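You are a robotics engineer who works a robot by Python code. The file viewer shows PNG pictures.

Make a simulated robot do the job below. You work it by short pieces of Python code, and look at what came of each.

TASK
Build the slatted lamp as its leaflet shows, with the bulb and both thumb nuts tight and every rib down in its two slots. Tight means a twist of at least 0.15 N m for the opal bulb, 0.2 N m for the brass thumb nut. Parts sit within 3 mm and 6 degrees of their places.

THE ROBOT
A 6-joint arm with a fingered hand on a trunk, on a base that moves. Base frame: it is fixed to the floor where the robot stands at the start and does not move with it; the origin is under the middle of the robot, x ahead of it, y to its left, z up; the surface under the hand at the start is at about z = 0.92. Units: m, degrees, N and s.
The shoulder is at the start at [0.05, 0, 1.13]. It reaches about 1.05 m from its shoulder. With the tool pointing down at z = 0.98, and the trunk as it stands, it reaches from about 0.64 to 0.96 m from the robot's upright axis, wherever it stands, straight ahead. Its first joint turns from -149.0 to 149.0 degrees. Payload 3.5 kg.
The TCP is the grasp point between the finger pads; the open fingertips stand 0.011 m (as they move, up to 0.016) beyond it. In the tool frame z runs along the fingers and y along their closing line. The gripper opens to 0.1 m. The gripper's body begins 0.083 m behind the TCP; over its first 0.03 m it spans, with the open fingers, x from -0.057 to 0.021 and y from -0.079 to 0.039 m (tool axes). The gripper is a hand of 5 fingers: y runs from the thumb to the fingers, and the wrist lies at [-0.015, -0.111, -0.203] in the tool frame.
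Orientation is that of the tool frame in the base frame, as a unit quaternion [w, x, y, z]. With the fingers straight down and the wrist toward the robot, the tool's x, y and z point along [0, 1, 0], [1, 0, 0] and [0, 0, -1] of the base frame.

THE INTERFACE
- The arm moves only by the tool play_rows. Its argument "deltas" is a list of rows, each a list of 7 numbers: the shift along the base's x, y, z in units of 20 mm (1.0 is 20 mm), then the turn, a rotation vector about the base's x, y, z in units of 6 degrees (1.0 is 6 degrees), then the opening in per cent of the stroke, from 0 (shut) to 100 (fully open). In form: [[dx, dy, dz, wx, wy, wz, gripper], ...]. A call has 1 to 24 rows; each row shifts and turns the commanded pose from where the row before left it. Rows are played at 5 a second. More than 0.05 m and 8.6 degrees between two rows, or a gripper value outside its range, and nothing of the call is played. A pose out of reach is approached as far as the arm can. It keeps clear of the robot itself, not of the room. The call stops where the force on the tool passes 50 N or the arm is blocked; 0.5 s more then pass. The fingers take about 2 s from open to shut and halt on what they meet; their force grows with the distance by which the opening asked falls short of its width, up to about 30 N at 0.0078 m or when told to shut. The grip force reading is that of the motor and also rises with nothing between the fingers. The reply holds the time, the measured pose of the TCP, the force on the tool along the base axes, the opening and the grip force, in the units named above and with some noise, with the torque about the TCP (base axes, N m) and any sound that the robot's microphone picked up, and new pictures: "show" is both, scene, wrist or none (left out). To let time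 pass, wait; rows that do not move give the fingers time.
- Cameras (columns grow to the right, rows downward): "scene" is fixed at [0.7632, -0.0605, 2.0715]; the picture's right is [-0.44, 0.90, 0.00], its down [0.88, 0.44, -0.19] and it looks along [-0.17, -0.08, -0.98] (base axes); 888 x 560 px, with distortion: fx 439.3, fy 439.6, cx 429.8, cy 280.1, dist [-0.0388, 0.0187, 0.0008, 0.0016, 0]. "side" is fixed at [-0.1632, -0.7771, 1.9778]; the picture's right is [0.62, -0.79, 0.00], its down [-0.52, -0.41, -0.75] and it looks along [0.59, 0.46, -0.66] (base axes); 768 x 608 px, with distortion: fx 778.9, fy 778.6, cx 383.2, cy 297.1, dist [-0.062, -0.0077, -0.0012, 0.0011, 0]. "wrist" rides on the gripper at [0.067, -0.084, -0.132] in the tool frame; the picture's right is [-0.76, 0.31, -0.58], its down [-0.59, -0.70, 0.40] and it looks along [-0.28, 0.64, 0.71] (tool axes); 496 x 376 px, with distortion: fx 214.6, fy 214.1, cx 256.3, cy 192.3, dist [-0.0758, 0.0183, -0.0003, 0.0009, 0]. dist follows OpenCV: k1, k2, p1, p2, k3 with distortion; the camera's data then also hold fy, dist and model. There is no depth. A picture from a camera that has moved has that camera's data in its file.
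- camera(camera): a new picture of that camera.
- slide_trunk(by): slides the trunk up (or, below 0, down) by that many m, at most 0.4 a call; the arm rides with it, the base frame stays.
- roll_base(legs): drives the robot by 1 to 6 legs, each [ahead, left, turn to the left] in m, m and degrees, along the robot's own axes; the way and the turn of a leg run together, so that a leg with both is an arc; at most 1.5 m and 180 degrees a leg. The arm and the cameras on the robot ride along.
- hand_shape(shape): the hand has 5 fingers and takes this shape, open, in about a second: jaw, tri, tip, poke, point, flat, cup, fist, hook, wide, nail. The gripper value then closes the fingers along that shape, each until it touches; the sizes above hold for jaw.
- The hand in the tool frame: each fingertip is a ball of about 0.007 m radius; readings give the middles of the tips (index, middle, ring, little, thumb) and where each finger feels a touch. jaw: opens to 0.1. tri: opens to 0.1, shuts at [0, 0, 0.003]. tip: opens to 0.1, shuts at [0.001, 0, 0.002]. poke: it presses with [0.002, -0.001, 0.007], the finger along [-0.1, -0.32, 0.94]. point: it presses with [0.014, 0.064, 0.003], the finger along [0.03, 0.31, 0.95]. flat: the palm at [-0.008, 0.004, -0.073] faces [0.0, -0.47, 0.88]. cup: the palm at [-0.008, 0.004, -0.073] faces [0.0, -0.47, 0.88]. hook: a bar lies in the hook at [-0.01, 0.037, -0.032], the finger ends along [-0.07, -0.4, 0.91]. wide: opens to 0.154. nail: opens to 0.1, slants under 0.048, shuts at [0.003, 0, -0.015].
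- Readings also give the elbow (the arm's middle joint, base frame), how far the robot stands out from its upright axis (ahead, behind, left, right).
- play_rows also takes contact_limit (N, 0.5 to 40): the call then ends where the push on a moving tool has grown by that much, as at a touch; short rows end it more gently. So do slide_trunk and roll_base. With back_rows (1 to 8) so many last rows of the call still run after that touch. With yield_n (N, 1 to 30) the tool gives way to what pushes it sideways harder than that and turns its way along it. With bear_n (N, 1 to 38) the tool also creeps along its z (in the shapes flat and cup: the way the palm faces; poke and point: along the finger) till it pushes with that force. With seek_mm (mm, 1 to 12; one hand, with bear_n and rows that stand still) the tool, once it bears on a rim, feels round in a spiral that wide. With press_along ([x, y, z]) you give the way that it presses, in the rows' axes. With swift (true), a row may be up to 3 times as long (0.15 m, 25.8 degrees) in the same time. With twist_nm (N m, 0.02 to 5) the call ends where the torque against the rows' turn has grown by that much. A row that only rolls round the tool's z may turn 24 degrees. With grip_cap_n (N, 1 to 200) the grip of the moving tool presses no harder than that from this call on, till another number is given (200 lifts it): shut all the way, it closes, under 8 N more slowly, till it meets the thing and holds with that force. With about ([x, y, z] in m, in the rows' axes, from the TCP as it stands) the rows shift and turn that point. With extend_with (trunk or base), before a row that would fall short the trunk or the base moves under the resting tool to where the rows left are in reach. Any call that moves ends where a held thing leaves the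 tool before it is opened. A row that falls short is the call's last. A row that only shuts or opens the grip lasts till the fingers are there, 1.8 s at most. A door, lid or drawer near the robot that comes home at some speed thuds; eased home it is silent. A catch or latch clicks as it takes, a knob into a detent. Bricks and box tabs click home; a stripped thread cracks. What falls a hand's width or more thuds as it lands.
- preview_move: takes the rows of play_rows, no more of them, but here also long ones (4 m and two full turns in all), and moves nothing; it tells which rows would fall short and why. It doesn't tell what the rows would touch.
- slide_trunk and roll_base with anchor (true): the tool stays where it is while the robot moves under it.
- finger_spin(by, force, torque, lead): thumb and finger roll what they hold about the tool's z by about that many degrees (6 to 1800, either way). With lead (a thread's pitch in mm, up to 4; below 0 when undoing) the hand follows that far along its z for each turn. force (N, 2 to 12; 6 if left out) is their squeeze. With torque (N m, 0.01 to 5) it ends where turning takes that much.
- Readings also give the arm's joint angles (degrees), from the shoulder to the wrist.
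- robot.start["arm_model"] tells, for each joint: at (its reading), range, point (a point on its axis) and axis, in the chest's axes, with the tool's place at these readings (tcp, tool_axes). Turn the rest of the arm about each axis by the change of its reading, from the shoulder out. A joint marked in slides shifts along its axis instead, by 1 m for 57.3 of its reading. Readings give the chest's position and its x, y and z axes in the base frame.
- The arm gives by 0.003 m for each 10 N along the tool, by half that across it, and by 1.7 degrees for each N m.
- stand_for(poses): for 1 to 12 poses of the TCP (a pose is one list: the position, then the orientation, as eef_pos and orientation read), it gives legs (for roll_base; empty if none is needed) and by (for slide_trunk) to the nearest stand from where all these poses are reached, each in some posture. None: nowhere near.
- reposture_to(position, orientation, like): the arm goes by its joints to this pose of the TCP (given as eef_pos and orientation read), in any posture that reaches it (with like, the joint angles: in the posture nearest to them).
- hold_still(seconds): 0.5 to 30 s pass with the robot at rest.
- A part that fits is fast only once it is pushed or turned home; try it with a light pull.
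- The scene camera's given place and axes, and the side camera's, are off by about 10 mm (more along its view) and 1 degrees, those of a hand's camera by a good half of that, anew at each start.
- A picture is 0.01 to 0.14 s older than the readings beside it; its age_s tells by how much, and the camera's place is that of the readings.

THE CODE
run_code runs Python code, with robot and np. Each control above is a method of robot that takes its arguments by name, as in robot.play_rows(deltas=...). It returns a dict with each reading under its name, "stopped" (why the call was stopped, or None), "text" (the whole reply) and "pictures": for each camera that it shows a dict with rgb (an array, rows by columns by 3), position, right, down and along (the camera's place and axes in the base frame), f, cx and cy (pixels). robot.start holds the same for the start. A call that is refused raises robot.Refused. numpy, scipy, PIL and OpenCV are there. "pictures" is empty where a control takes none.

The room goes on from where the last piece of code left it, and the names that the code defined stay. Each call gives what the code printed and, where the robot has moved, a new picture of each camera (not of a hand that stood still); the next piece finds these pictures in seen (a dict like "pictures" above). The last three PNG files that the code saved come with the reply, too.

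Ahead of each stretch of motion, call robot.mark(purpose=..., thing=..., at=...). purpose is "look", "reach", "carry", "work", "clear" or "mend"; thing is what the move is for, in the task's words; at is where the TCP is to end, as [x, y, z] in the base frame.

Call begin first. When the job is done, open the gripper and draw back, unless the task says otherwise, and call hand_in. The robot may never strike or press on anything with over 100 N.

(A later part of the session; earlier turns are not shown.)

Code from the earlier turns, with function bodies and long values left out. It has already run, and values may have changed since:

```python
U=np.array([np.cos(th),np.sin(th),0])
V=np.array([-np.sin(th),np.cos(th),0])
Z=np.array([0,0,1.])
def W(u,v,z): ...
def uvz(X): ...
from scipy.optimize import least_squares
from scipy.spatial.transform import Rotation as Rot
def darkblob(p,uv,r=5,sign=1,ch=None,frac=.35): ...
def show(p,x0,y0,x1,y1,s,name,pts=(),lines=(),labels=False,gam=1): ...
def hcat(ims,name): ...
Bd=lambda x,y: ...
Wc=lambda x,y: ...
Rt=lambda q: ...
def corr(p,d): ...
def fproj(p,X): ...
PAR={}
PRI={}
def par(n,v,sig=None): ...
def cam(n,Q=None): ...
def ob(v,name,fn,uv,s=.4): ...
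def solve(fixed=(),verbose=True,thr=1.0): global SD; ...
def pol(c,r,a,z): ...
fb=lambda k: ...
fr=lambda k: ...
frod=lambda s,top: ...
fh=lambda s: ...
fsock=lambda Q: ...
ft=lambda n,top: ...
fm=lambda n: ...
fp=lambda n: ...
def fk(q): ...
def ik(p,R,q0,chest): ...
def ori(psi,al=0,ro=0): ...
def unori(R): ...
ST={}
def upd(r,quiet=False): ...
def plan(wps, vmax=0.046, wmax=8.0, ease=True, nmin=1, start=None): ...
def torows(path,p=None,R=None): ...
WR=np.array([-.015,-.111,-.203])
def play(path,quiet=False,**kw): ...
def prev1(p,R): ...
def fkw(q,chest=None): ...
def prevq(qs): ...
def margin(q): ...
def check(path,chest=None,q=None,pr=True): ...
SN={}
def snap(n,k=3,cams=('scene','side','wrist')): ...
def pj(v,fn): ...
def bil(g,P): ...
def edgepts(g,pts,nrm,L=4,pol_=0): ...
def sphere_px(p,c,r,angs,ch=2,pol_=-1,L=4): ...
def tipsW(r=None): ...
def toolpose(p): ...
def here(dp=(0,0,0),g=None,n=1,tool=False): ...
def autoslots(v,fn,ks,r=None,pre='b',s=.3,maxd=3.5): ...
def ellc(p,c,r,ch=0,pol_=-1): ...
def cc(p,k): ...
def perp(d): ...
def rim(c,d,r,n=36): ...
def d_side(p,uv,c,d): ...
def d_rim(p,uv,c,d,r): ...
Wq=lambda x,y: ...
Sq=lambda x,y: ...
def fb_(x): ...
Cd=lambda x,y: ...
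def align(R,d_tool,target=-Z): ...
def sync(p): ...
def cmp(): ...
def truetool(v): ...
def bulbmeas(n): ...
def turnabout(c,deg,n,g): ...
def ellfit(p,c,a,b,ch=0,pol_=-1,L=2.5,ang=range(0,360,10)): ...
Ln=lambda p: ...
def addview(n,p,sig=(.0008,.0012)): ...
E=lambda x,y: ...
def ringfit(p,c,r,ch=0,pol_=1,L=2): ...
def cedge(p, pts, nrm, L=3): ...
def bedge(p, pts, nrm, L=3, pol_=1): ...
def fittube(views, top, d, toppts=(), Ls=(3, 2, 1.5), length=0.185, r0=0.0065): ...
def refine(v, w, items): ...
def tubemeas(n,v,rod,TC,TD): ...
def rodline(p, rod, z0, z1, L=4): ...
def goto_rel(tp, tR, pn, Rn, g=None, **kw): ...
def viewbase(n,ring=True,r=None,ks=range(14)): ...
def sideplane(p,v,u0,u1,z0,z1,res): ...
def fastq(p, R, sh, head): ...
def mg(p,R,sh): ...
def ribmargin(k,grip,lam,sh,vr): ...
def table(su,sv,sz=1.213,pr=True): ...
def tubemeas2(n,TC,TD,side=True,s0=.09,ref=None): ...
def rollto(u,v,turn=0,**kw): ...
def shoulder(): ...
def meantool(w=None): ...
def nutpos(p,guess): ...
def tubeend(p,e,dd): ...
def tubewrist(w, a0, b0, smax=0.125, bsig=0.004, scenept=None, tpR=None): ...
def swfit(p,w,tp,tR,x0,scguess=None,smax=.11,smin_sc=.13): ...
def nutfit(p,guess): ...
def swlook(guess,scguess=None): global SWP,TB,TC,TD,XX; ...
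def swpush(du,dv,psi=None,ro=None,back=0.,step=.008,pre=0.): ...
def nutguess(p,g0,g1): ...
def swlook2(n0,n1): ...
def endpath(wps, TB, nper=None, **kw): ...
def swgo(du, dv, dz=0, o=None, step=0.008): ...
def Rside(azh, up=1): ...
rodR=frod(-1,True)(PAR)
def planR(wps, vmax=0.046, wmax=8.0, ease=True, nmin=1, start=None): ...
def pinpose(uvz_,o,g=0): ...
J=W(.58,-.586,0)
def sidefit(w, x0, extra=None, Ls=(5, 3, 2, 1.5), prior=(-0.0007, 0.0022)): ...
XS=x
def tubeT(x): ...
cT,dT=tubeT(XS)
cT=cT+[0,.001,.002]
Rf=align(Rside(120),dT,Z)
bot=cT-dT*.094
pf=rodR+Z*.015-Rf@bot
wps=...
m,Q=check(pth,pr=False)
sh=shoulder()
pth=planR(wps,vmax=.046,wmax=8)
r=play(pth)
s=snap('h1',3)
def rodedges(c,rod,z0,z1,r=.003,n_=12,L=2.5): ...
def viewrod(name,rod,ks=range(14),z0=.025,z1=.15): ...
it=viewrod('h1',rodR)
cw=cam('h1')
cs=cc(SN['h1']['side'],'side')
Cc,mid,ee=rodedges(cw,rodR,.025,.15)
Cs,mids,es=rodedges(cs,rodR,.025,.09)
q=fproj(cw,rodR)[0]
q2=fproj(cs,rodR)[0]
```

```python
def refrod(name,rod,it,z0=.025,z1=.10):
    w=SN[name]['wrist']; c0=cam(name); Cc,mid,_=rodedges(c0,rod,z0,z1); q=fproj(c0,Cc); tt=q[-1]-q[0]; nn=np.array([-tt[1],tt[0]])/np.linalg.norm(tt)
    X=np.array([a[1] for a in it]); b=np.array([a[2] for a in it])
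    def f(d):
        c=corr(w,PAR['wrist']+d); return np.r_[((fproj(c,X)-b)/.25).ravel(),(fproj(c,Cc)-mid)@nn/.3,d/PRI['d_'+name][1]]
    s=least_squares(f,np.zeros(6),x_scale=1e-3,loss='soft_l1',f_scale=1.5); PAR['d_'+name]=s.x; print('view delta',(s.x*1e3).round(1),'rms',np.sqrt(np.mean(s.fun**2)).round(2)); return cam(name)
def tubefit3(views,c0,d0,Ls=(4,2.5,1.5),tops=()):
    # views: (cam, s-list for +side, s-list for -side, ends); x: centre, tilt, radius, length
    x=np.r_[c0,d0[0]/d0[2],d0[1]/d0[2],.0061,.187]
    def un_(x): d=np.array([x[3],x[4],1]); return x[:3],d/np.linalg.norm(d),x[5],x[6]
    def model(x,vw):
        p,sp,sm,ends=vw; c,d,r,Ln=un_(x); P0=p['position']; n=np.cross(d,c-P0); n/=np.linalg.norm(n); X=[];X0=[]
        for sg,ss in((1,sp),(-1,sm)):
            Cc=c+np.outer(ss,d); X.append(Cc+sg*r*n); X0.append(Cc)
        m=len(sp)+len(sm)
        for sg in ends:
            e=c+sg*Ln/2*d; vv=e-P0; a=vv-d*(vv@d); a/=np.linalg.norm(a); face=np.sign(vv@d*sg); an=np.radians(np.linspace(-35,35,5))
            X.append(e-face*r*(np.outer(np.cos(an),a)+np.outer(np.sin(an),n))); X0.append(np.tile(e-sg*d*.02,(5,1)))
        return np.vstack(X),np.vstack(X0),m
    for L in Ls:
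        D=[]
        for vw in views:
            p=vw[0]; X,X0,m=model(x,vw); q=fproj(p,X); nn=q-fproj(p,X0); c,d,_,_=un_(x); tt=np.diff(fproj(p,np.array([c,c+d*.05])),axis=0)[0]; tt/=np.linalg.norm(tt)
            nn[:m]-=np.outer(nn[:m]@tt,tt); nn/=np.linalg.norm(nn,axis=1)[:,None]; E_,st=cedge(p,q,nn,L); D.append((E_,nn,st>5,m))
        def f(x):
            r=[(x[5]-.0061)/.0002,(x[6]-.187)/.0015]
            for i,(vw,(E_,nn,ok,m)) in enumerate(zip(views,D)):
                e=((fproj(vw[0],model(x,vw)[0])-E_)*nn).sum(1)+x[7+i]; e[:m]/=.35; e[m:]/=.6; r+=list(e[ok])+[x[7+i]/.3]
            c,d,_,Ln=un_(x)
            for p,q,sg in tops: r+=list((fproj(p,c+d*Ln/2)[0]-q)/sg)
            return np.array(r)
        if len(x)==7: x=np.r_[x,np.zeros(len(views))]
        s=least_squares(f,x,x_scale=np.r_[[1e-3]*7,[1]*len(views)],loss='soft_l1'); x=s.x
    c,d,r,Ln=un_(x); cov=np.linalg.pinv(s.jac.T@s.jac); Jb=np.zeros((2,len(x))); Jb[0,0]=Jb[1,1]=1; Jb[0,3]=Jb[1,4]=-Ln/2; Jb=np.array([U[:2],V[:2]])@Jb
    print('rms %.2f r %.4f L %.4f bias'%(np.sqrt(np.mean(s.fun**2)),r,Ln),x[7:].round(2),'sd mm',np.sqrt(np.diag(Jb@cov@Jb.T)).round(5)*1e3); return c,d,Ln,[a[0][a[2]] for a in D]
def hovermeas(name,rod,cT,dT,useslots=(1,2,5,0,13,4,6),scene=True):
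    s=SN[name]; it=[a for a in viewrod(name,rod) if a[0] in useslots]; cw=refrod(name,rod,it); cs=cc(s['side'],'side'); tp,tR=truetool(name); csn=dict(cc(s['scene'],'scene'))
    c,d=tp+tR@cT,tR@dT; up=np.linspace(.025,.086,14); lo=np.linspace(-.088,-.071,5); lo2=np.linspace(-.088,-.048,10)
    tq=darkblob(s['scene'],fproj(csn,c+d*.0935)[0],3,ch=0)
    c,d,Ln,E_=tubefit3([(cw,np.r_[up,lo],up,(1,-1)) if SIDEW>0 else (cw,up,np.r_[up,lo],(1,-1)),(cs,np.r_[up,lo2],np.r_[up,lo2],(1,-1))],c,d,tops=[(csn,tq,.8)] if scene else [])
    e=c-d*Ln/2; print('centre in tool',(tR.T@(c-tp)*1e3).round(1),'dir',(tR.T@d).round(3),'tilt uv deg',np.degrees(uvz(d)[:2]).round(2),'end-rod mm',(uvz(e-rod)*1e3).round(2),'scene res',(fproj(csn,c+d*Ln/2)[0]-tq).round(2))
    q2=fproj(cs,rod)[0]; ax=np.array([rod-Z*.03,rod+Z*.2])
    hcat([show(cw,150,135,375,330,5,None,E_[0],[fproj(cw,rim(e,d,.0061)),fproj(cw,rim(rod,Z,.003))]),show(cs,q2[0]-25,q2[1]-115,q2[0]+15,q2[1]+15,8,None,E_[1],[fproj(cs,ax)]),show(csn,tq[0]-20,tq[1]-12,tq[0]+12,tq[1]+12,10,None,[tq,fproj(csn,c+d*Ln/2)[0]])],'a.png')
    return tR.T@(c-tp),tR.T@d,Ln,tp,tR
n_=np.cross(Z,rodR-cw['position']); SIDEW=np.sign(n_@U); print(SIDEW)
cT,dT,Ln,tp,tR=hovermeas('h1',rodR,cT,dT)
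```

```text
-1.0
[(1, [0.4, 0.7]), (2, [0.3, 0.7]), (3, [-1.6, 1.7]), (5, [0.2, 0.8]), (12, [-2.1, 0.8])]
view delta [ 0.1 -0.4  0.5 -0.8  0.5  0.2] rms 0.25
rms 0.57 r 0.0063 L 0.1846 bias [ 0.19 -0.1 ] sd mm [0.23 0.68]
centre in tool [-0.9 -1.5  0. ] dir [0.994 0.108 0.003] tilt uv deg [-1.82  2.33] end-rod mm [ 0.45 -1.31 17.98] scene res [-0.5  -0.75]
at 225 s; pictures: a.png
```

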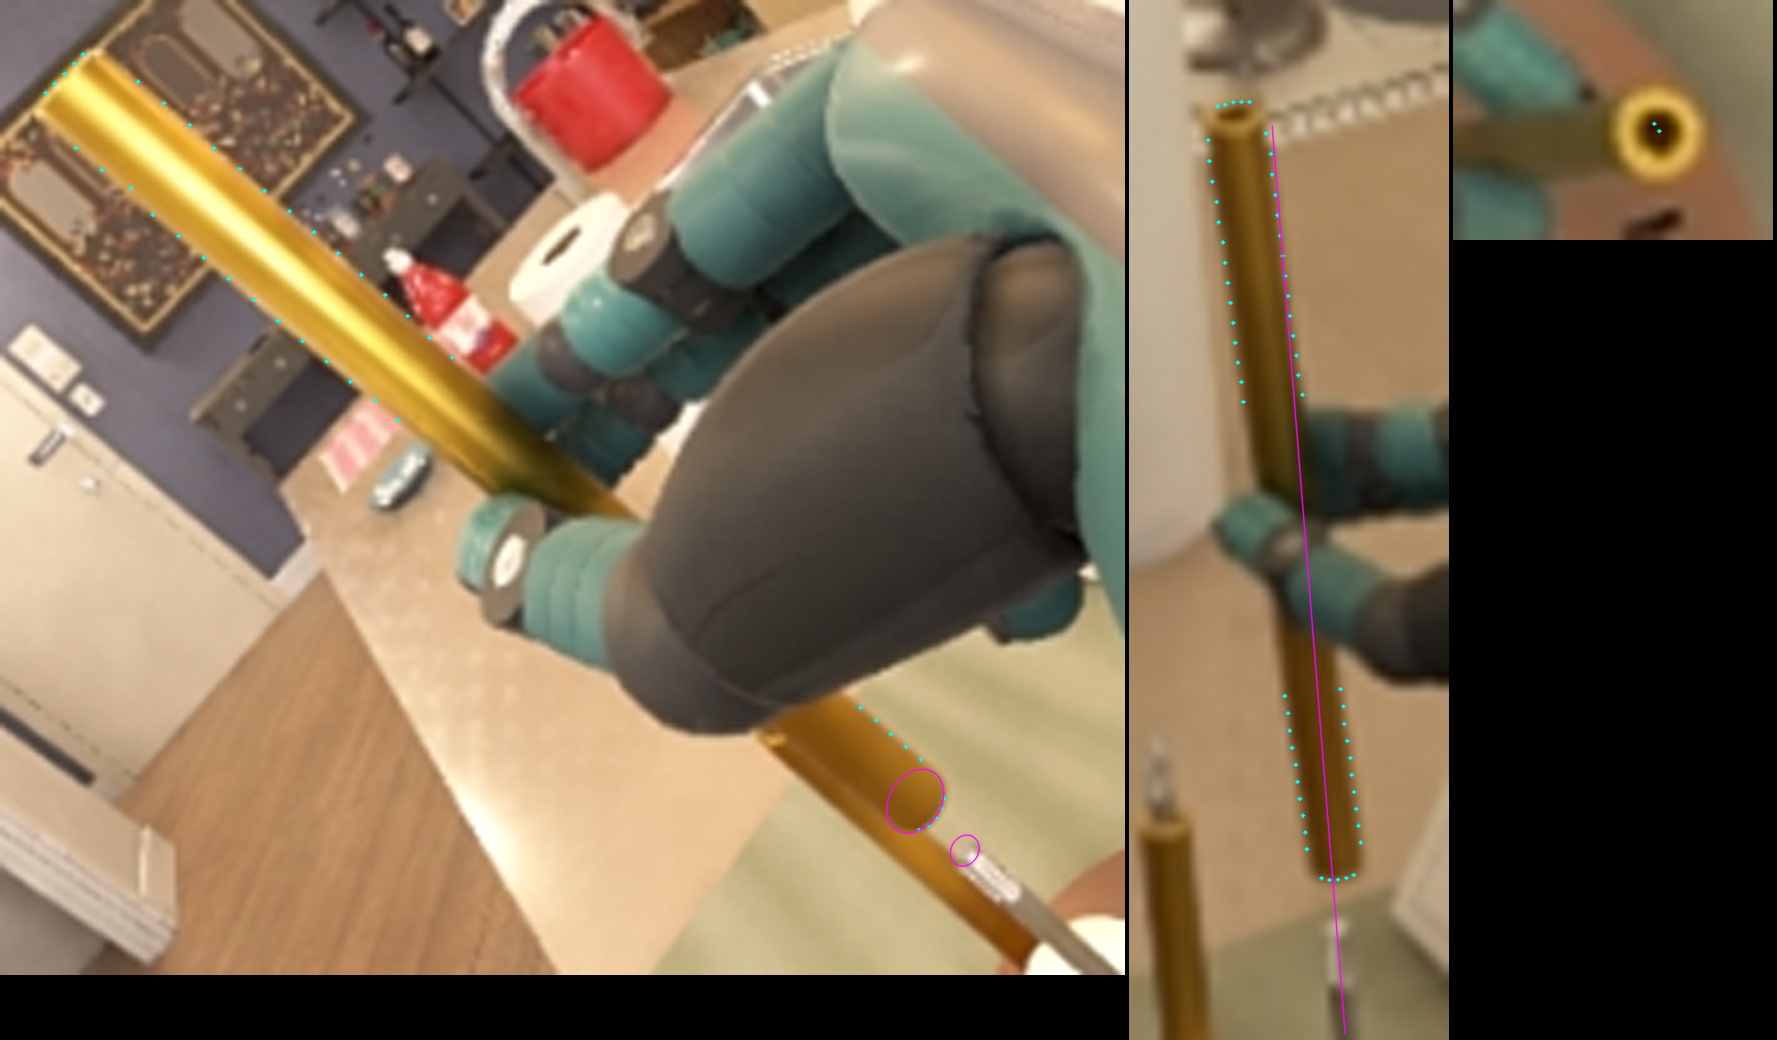

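```python
def relpath(tp,tR,pn,Rn,g=None,**kw):
    return planR([(ST['cp']+(pn-tp),Rn@tR.T@ST['cR'],ST['g'] if g is None else g)],**kw)
Rn=align(tR,dT,Z); pn=rodR+Z*.003-Rn@(cT-dT*Ln/2)
r=play(relpath(tp,tR,pn,Rn,nmin=3)); snap('h2',3)
cT,dT,Ln,tp,tR=hovermeas('h2',rodR,cT,dT)
```

```text
t 225.6 uvz [0.6169 0.2764 1.2639] ori [124.15  94.12  83.84] F [-0.7 -1.1 -0.4] T [ 0.03 -0.02 -0.02] w 0.0063 gf 9.9 q [-20.6, 92.6, 0.0, 7.2, 93.2, -43.5, -5.0]  
  > touch: [[0.0085, 0.0063, 0.0019], [-0.007, 0.0035, 0.0037], -, -, [0.0001, -0.008, 0.0038]]
  > joints allow a turn about the tool's z of: [150.0, -140.0]
   err mm [ 0.   1.2 -1.6]
[(2, [-1.0, -0.1]), (5, [-1.6, -0.2])]
view delta [ 0.2  0.9 -0.3 -0.4 -1.7  3.2] rms 0.65
rms 0.88 r 0.0063 L 0.1844 bias [ 0.32 -0.1 ] sd mm [0.21 0.63]
centre in tool [-1.1 -1.5  0.5] dir [0.986 0.16  0.033] tilt uv deg [1.87 2.82] end-rod mm [-1.83 -4.21  1.65] scene res [0.35 5.9 ]
at 226 s; pictures: scene, wrist, side, a.png
```

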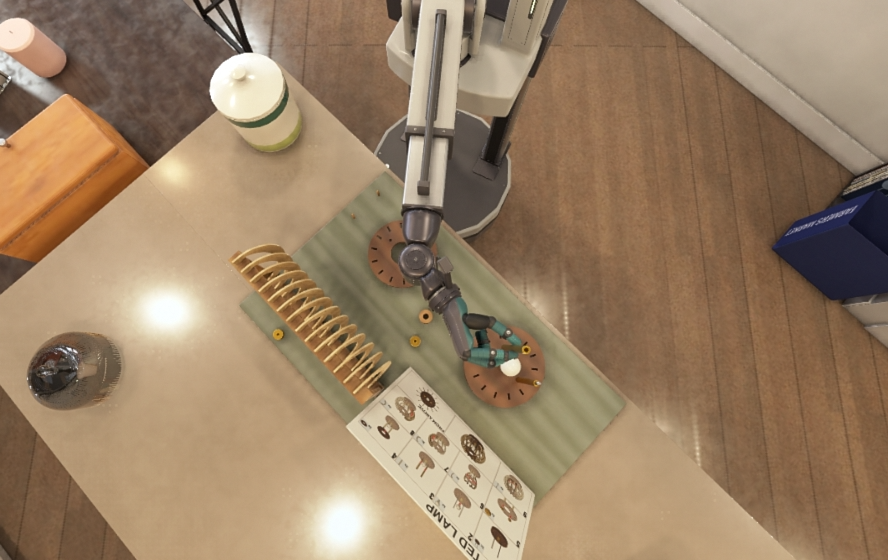

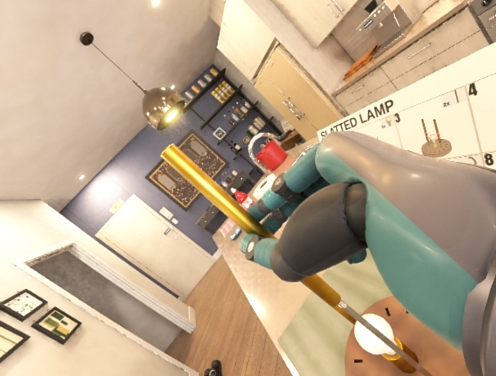

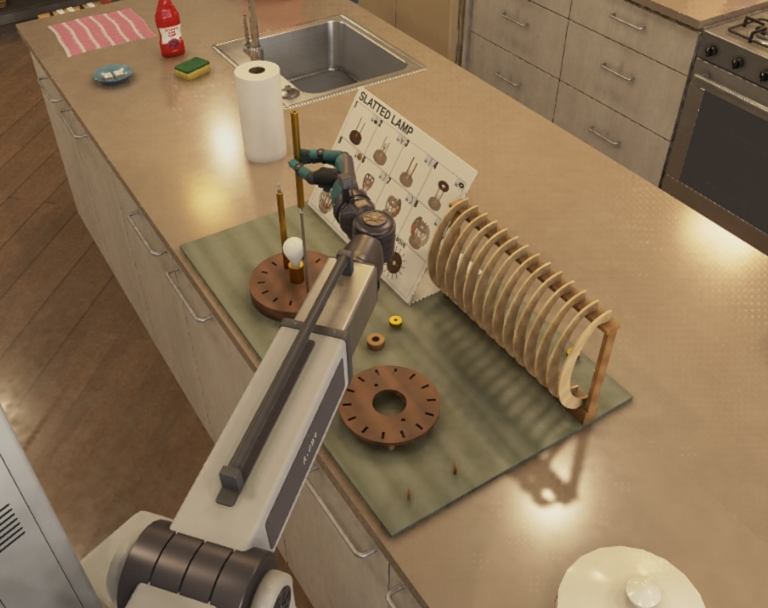

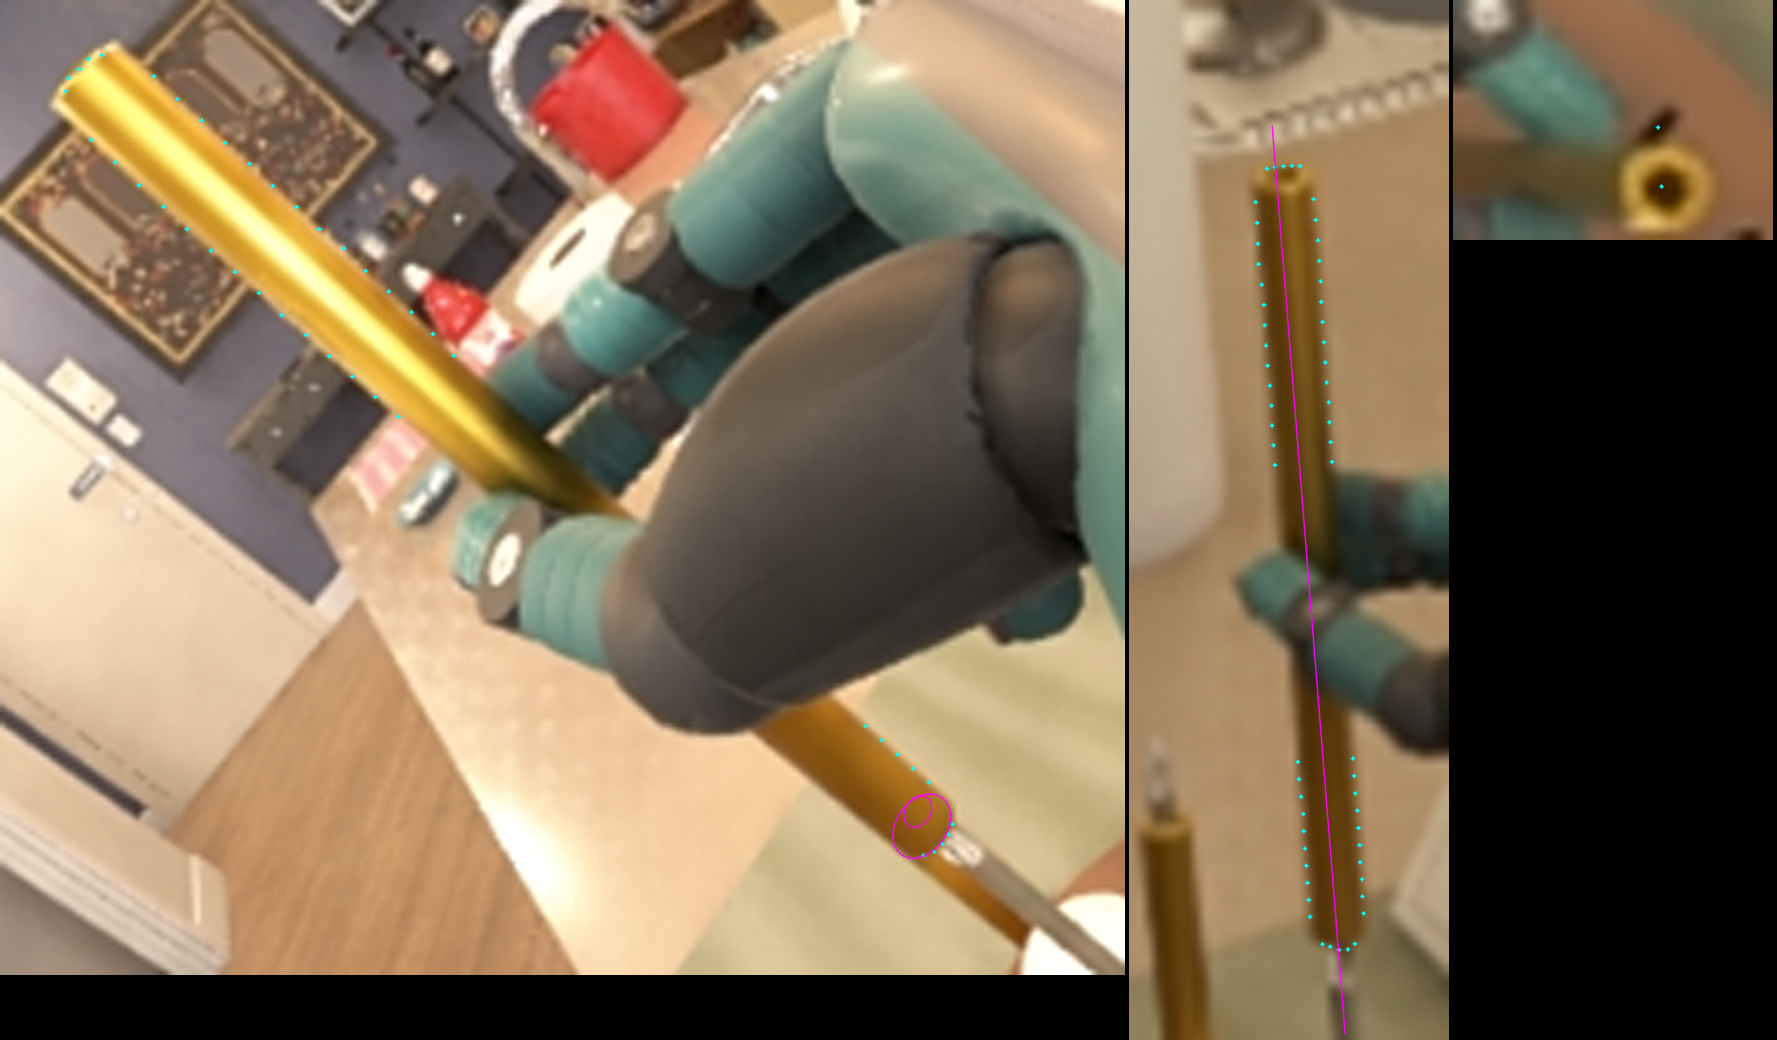

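```python
snap('h2b',3); cT,dT,Ln,tp,tR=hovermeas('h2b',rodR,cT,dT,useslots=(1,2,5))
cw=cam('h2b'); q=fproj(cw,rodR)[0]; cs=cc(SN['h2b']['side'],'side'); q2=fproj(cs,rodR)[0]
hcat([show(cw,q[0]-35,q[1]-35,q[0]+80,q[1]+70,9,None,fproj(cw,np.array([fb(k)(PAR) for k in range(14)])),[fproj(cw,rim(rodR,Z,.003)),fproj(cw,np.array([rodR,rodR-Z*.15]))]),show(cs,q2[0]-12,q2[1]-25,q2[0]+14,q2[1]+35,15,None,[q2])],'b.png')
```

```text
[(2, [-1.0, -0.1]), (5, [-1.6, -0.2])]
view delta [ 0.2  0.9 -0.3 -0.4 -1.7  3.2] rms 0.65
rms 0.55 r 0.0063 L 0.1843 bias [ 0.33 -0.11] sd mm [0.21 0.63]
centre in tool [-0.9 -1.4  0.6] dir [0.986 0.163 0.036] tilt uv deg [1.92 3.05] end-rod mm [-1.92 -4.5   1.9 ] scene res [-0.18 -0.08]
at 226 s; pictures: a.png, b.png
```

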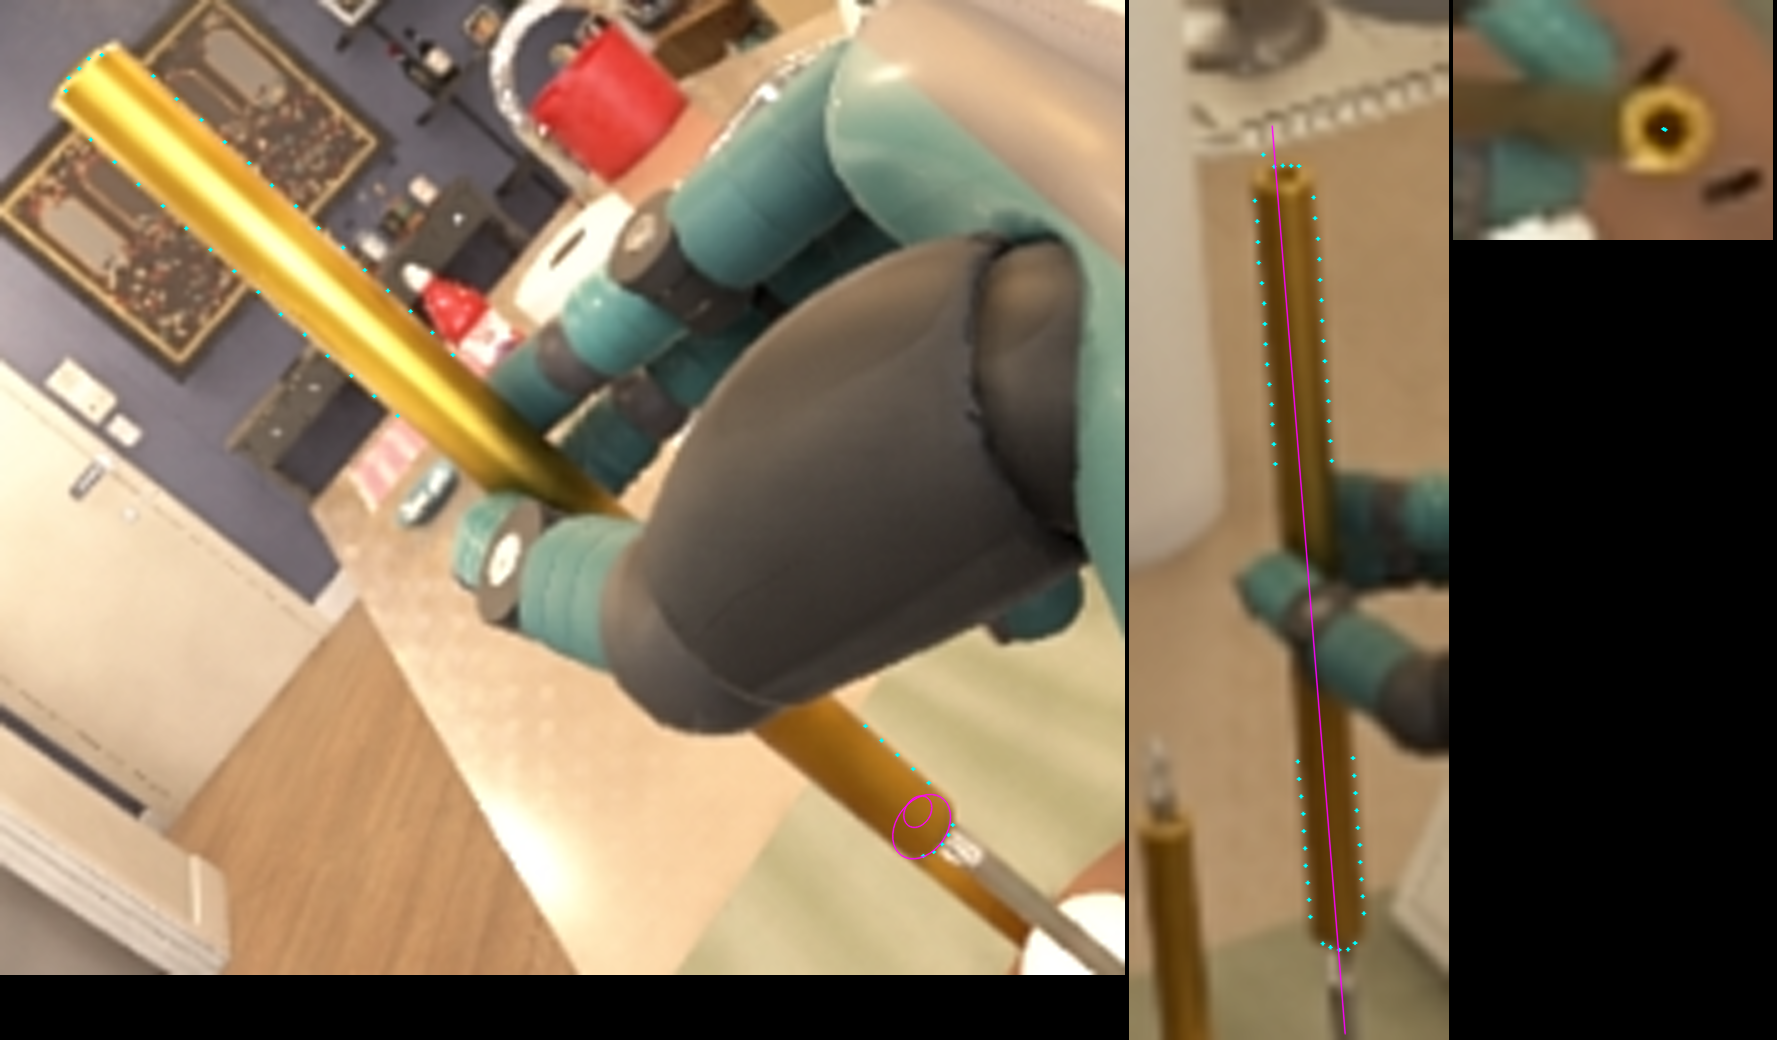

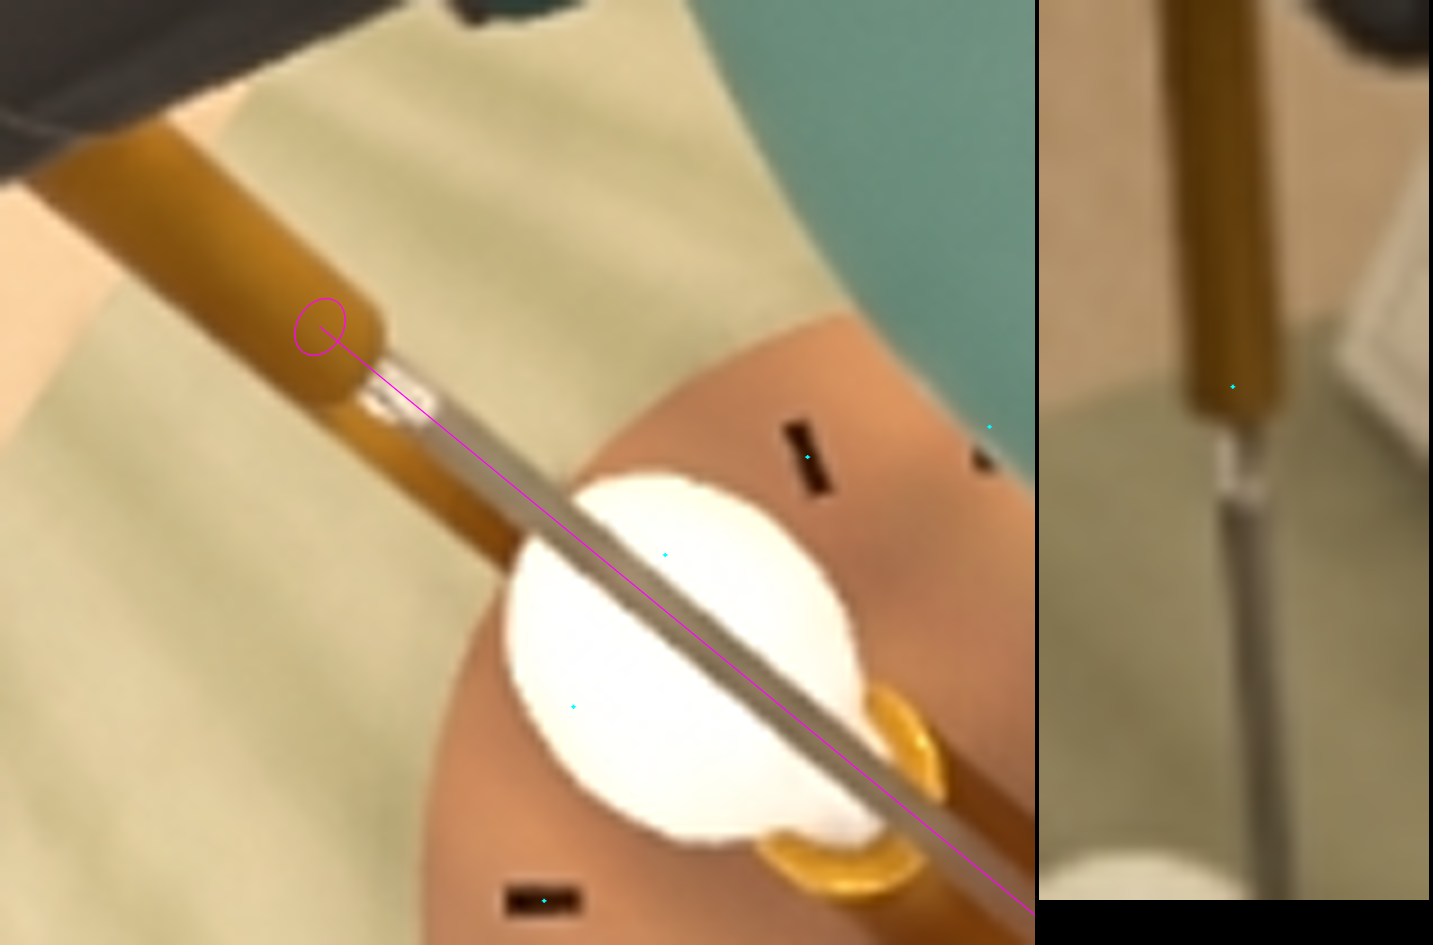

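```python
r=play(here((0,0,.003),n=1)); snap('h3',3); cT,dT,Ln,tp,tR=hovermeas('h3',rodR,cT,dT,useslots=(2,5))
```

```text
t 226.2 uvz [0.6165 0.2762 1.2675] ori [124.15  94.12  83.84] F [-0.7 -1.1 -1.3] T [-0.02 -0.02 -0.02] w 0.0048 gf 10.0 q [-20.7, 93.0, 0.0, 7.2, 92.8, -43.5, -4.5]  
  > touch: [[0.0082, 0.0067, 0.0023], [-0.0081, 0.0035, 0.0037], -, -, [0.0003, -0.0084, 0.0034]]
  > joints allow a turn about the tool's z of: [150.0, -140.0]
   err mm [-0.4  0.9 -1. ]
[(2, [0.8, 0.9]), (5, [0.7, 1.2])]
view delta [-0.5 -0.1  0.7 -1.9  0.5  0.2] rms 0.44
rms 0.58 r 0.0064 L 0.1829 bias [ 0.28 -0.12] sd mm [0.22 0.64]
centre in tool [ 0.1 -1.9 -0.1] dir [0.989 0.147 0.013] tilt uv deg [1.77 1.28] end-rod mm [-2.3  -2.52  7.45] scene res [ 0.2 -0.3]
at 226 s; pictures: scene, wrist, side, a.png
```

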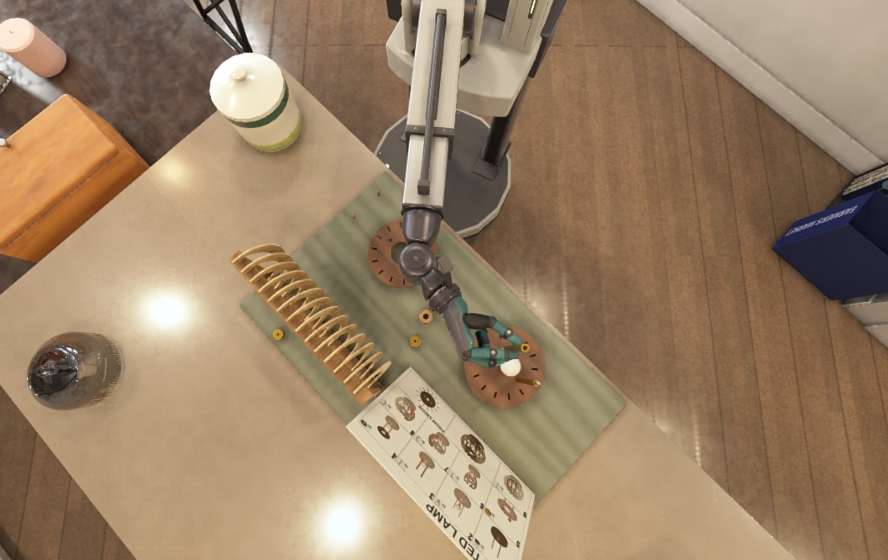

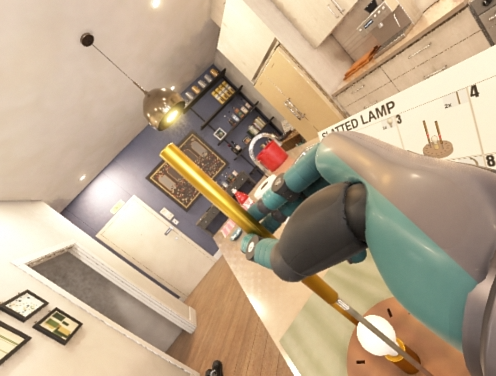

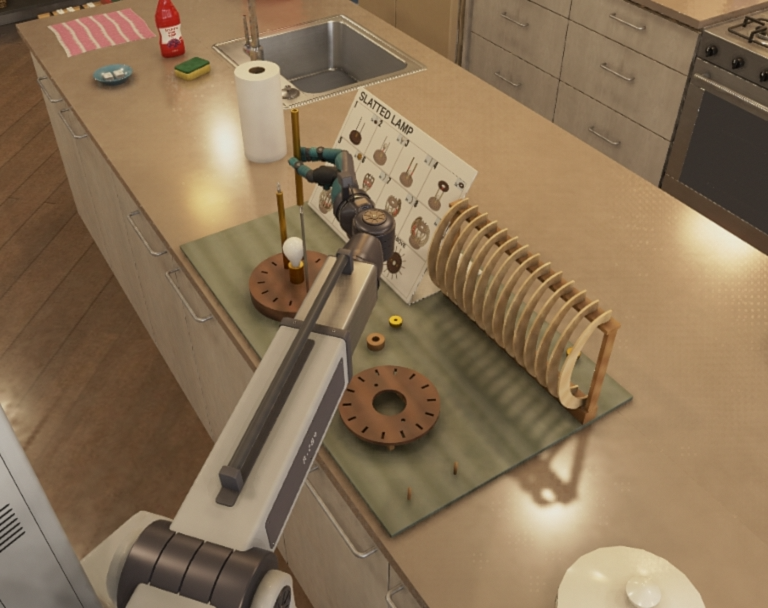

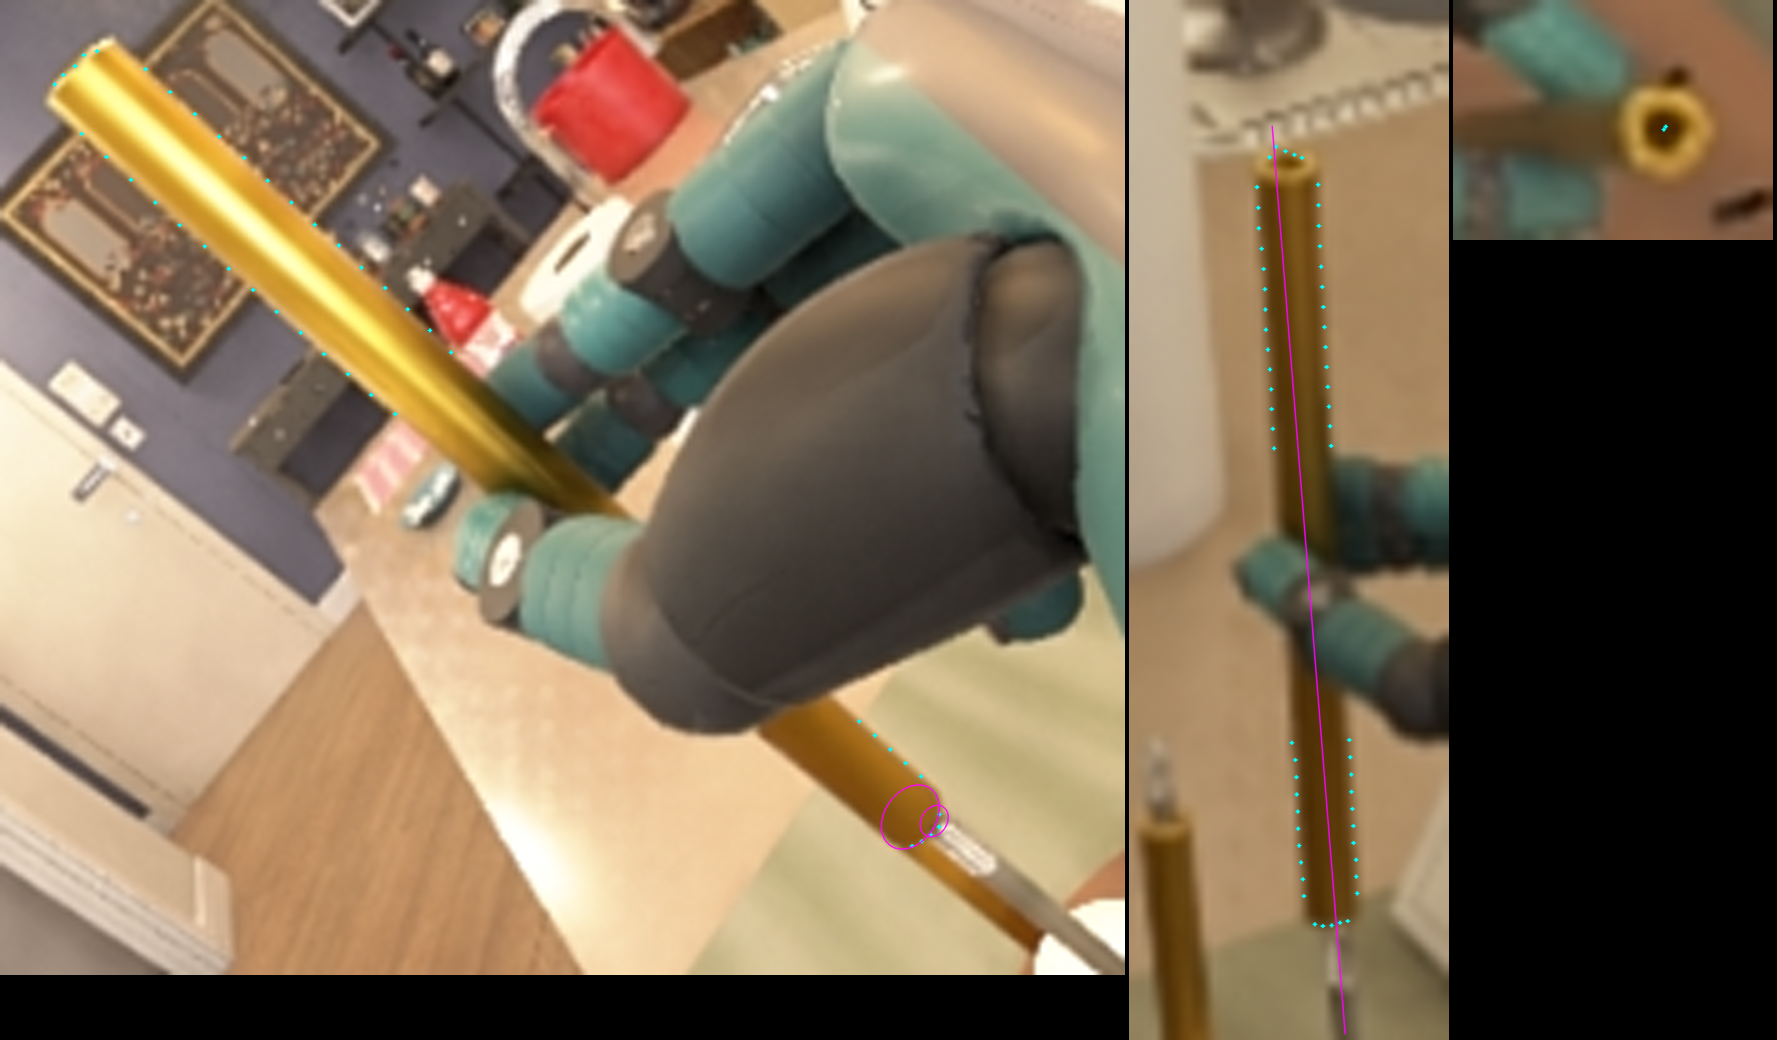

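```python
Rn=align(tR,dT,Z); pn=rodR+Z*.006-Rn@(cT-dT*Ln/2)
r=play(relpath(tp,tR,pn,Rn,nmin=3)); snap('h4',2)
cT,dT,Ln,tp,tR=hovermeas('h4',rodR,cT,dT,useslots=(2,5))
```

```text
t 226.9 uvz [0.6164 0.2762 1.2652] ori [125.04  95.    81.84] F [ 0.8  0.6 -0.1] T [-0.    0.01 -0.01] w 0.0043 gf 9.7 q [-20.7, 92.4, 0.0, 7.3, 95.4, -43.6, -8.3]  
  > touch: [[0.0083, 0.0059, 0.0017], [-0.007, 0.0035, 0.0045], -, -, [0.0001, -0.0077, 0.0027]]
  > joints allow a turn about the tool's z of: [150.0, -140.0]
   err mm [-0.   0.5 -1.9]
[(1, [0.3, 1.1]), (2, [0.6, -1.2]), (3, [-1.7, 2.2])]
view delta [-0.3  0.6 -0.1  1.4  0.5 -2.5] rms 0.92
rms 0.70 r 0.0063 L 0.1859 bias [ 0.33 -0.14] sd mm [0.21 0.63]
centre in tool [-1.7 -1.7  0.6] dir [ 0.992  0.119 -0.031] tilt uv deg [ 0.3  -2.79] end-rod mm [-0.04  4.65  2.9 ] scene res [-0.8  -1.02]
at 227 s; pictures: scene, wrist, side, a.png
```

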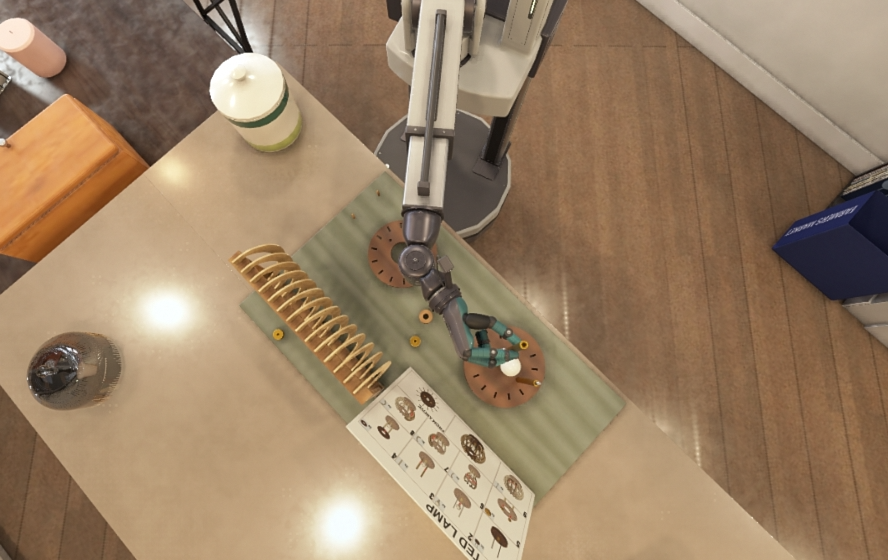

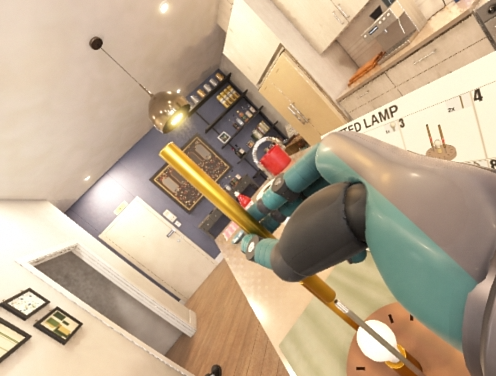

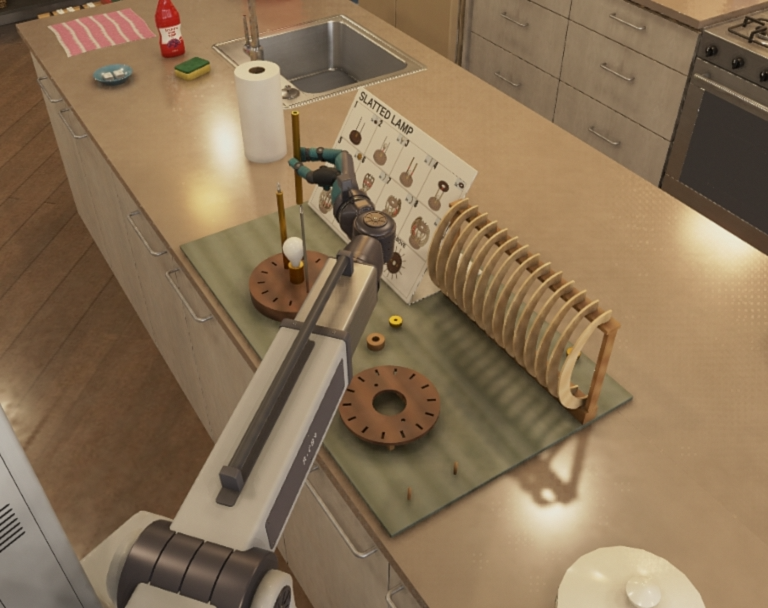

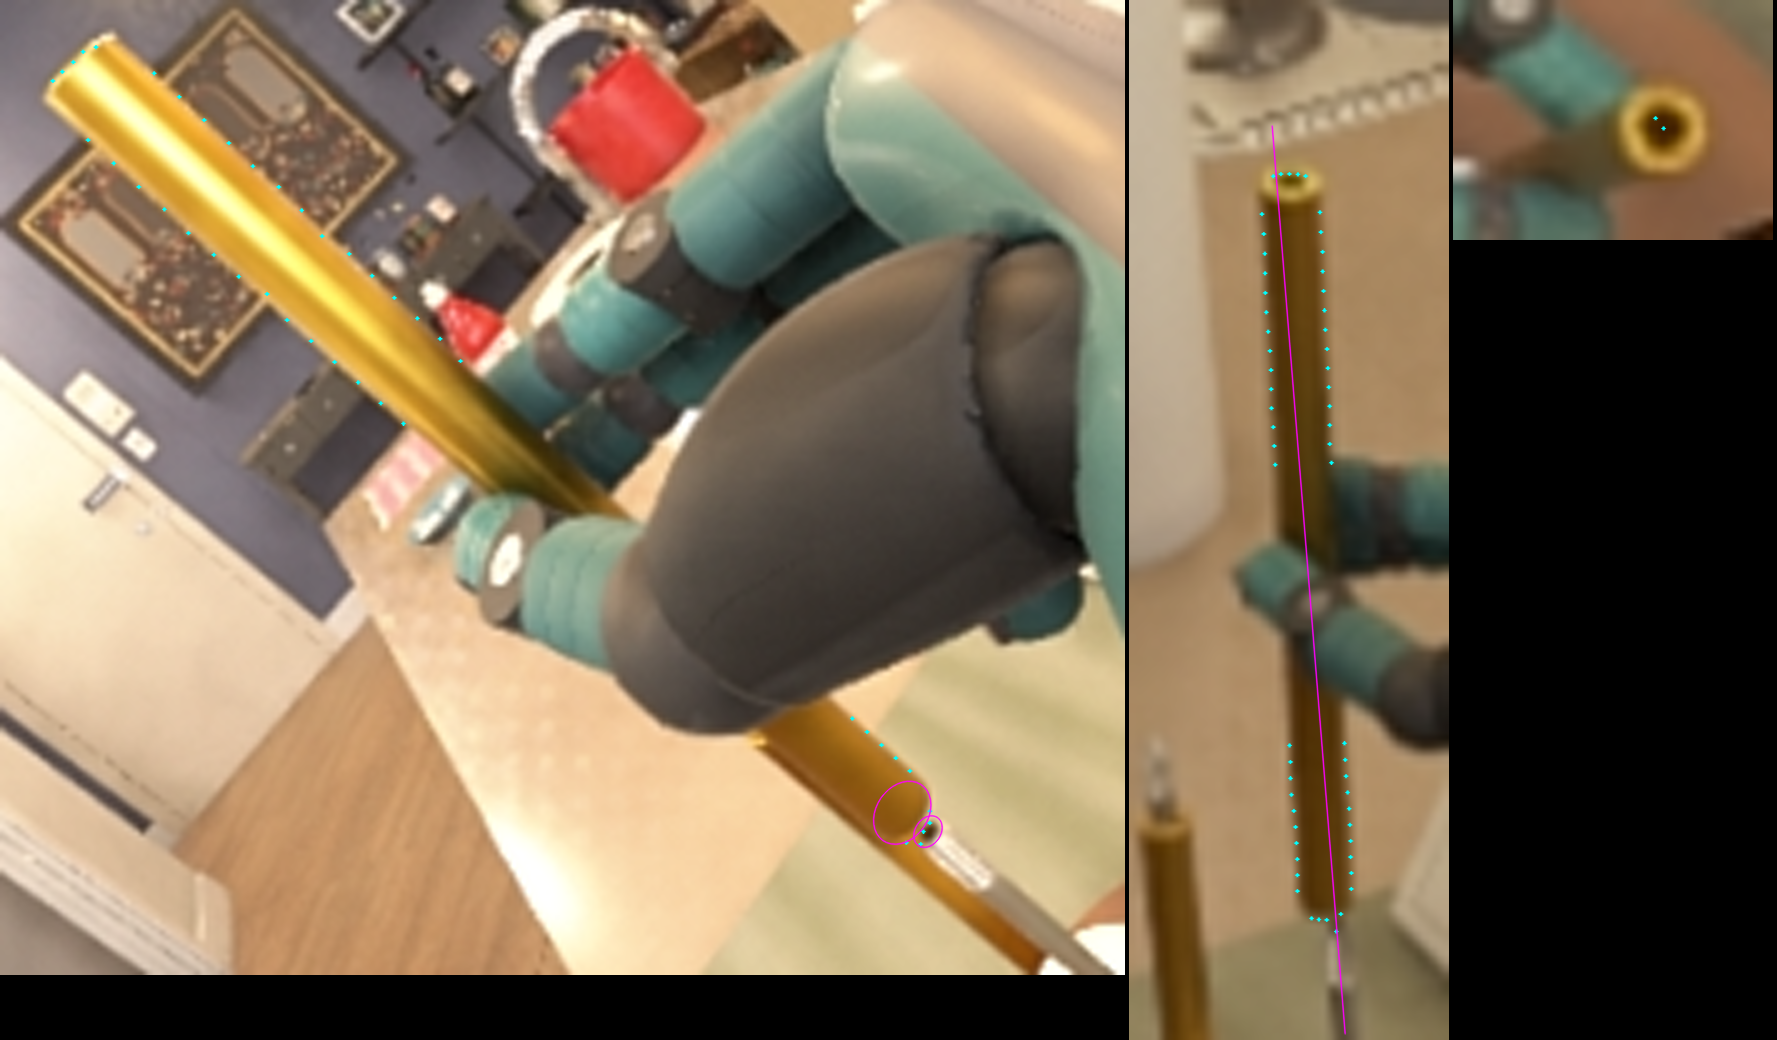

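```python
def viewrod(name,rod,ks=range(14),z0=.025,z1=.15):
    w=SN[name]['wrist']; addview(name,w,sig=(.001,.002)); c0=cam(name); it=[]
    for k in ks:
        X=fb(k)(PAR); q=fproj(c0,X)[0]
        if not(9<q[0]<485 and 9<q[1]<370): continue
        try: b=darkblob(w,q,6 if q[1]<366 else 5,frac=.4)
        except Exception: continue
        if np.linalg.norm(b-q)<3: it.append((k,X,b,b-q))
    print([(a[0],a[3].round(1).tolist()) for a in it]); return it
r=upd(robot.hold_still(seconds=1.0)); print(np.round(np.array(r['fingertips'])*1e3,1).tolist()); snap('h5',2)
cT,dT,Ln,tp,tR=hovermeas('h5',rodR,cT,dT,useslots=(1,5))
cw=cam('h5'); q=fproj(cw,rodR)[0]
show(cw,q[0]-35,q[1]-35,q[0]+95,q[1]+75,8,'b.png',fproj(cw,np.array([fb(k)(PAR) for k in range(14)])),[fproj(cw,rim(rodR,Z,.003)),fproj(cw,np.array([rodR,rodR-Z*.15]))]);
```

```text
t 227.9 uvz [0.6164 0.2762 1.2652] ori [125.04  95.    81.84] F [ 0.6  0.7 -1.9] T [ 0.01  0.   -0.02] w 0.0044 gf 9.8 q [-20.7, 92.4, 0.0, 7.3, 95.5, -43.6, -8.3]  
  > mean force: [-0.23, 0.04, -0.86]
  > touch: [[0.0082, 0.0047, 0.0024], [-0.0065, 0.0033, 0.0043], -, -, [0.0, -0.0079, 0.0038]]
[[7.3, 9.7, 2.7], [-7.8, 7.7, 5.8], [-23.4, -18.8, -55.8], [-31.8, -17.2, -61.8], [0.8, -13.4, 2.6]]
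[(1, [1.0, 2.1]), (2, [1.0, 0.1]), (5, [0.8, 0.3])]
view delta [-1.6  0.2 -0.  -1.   0.6  1.5] rms 1.61
rms 0.56 r 0.0064 L 0.1843 bias [ 0.28 -0.14] sd mm [0.23 0.66]
centre in tool [-0.7 -2.1 -0. ] dir [ 0.992  0.122 -0.022] tilt uv deg [-0.1  -2.32] end-rod mm [0.2  3.51 5.84] scene res [-0.61 -1.58]
at 228 s; pictures: scene, wrist, side, a.png, b.png
```

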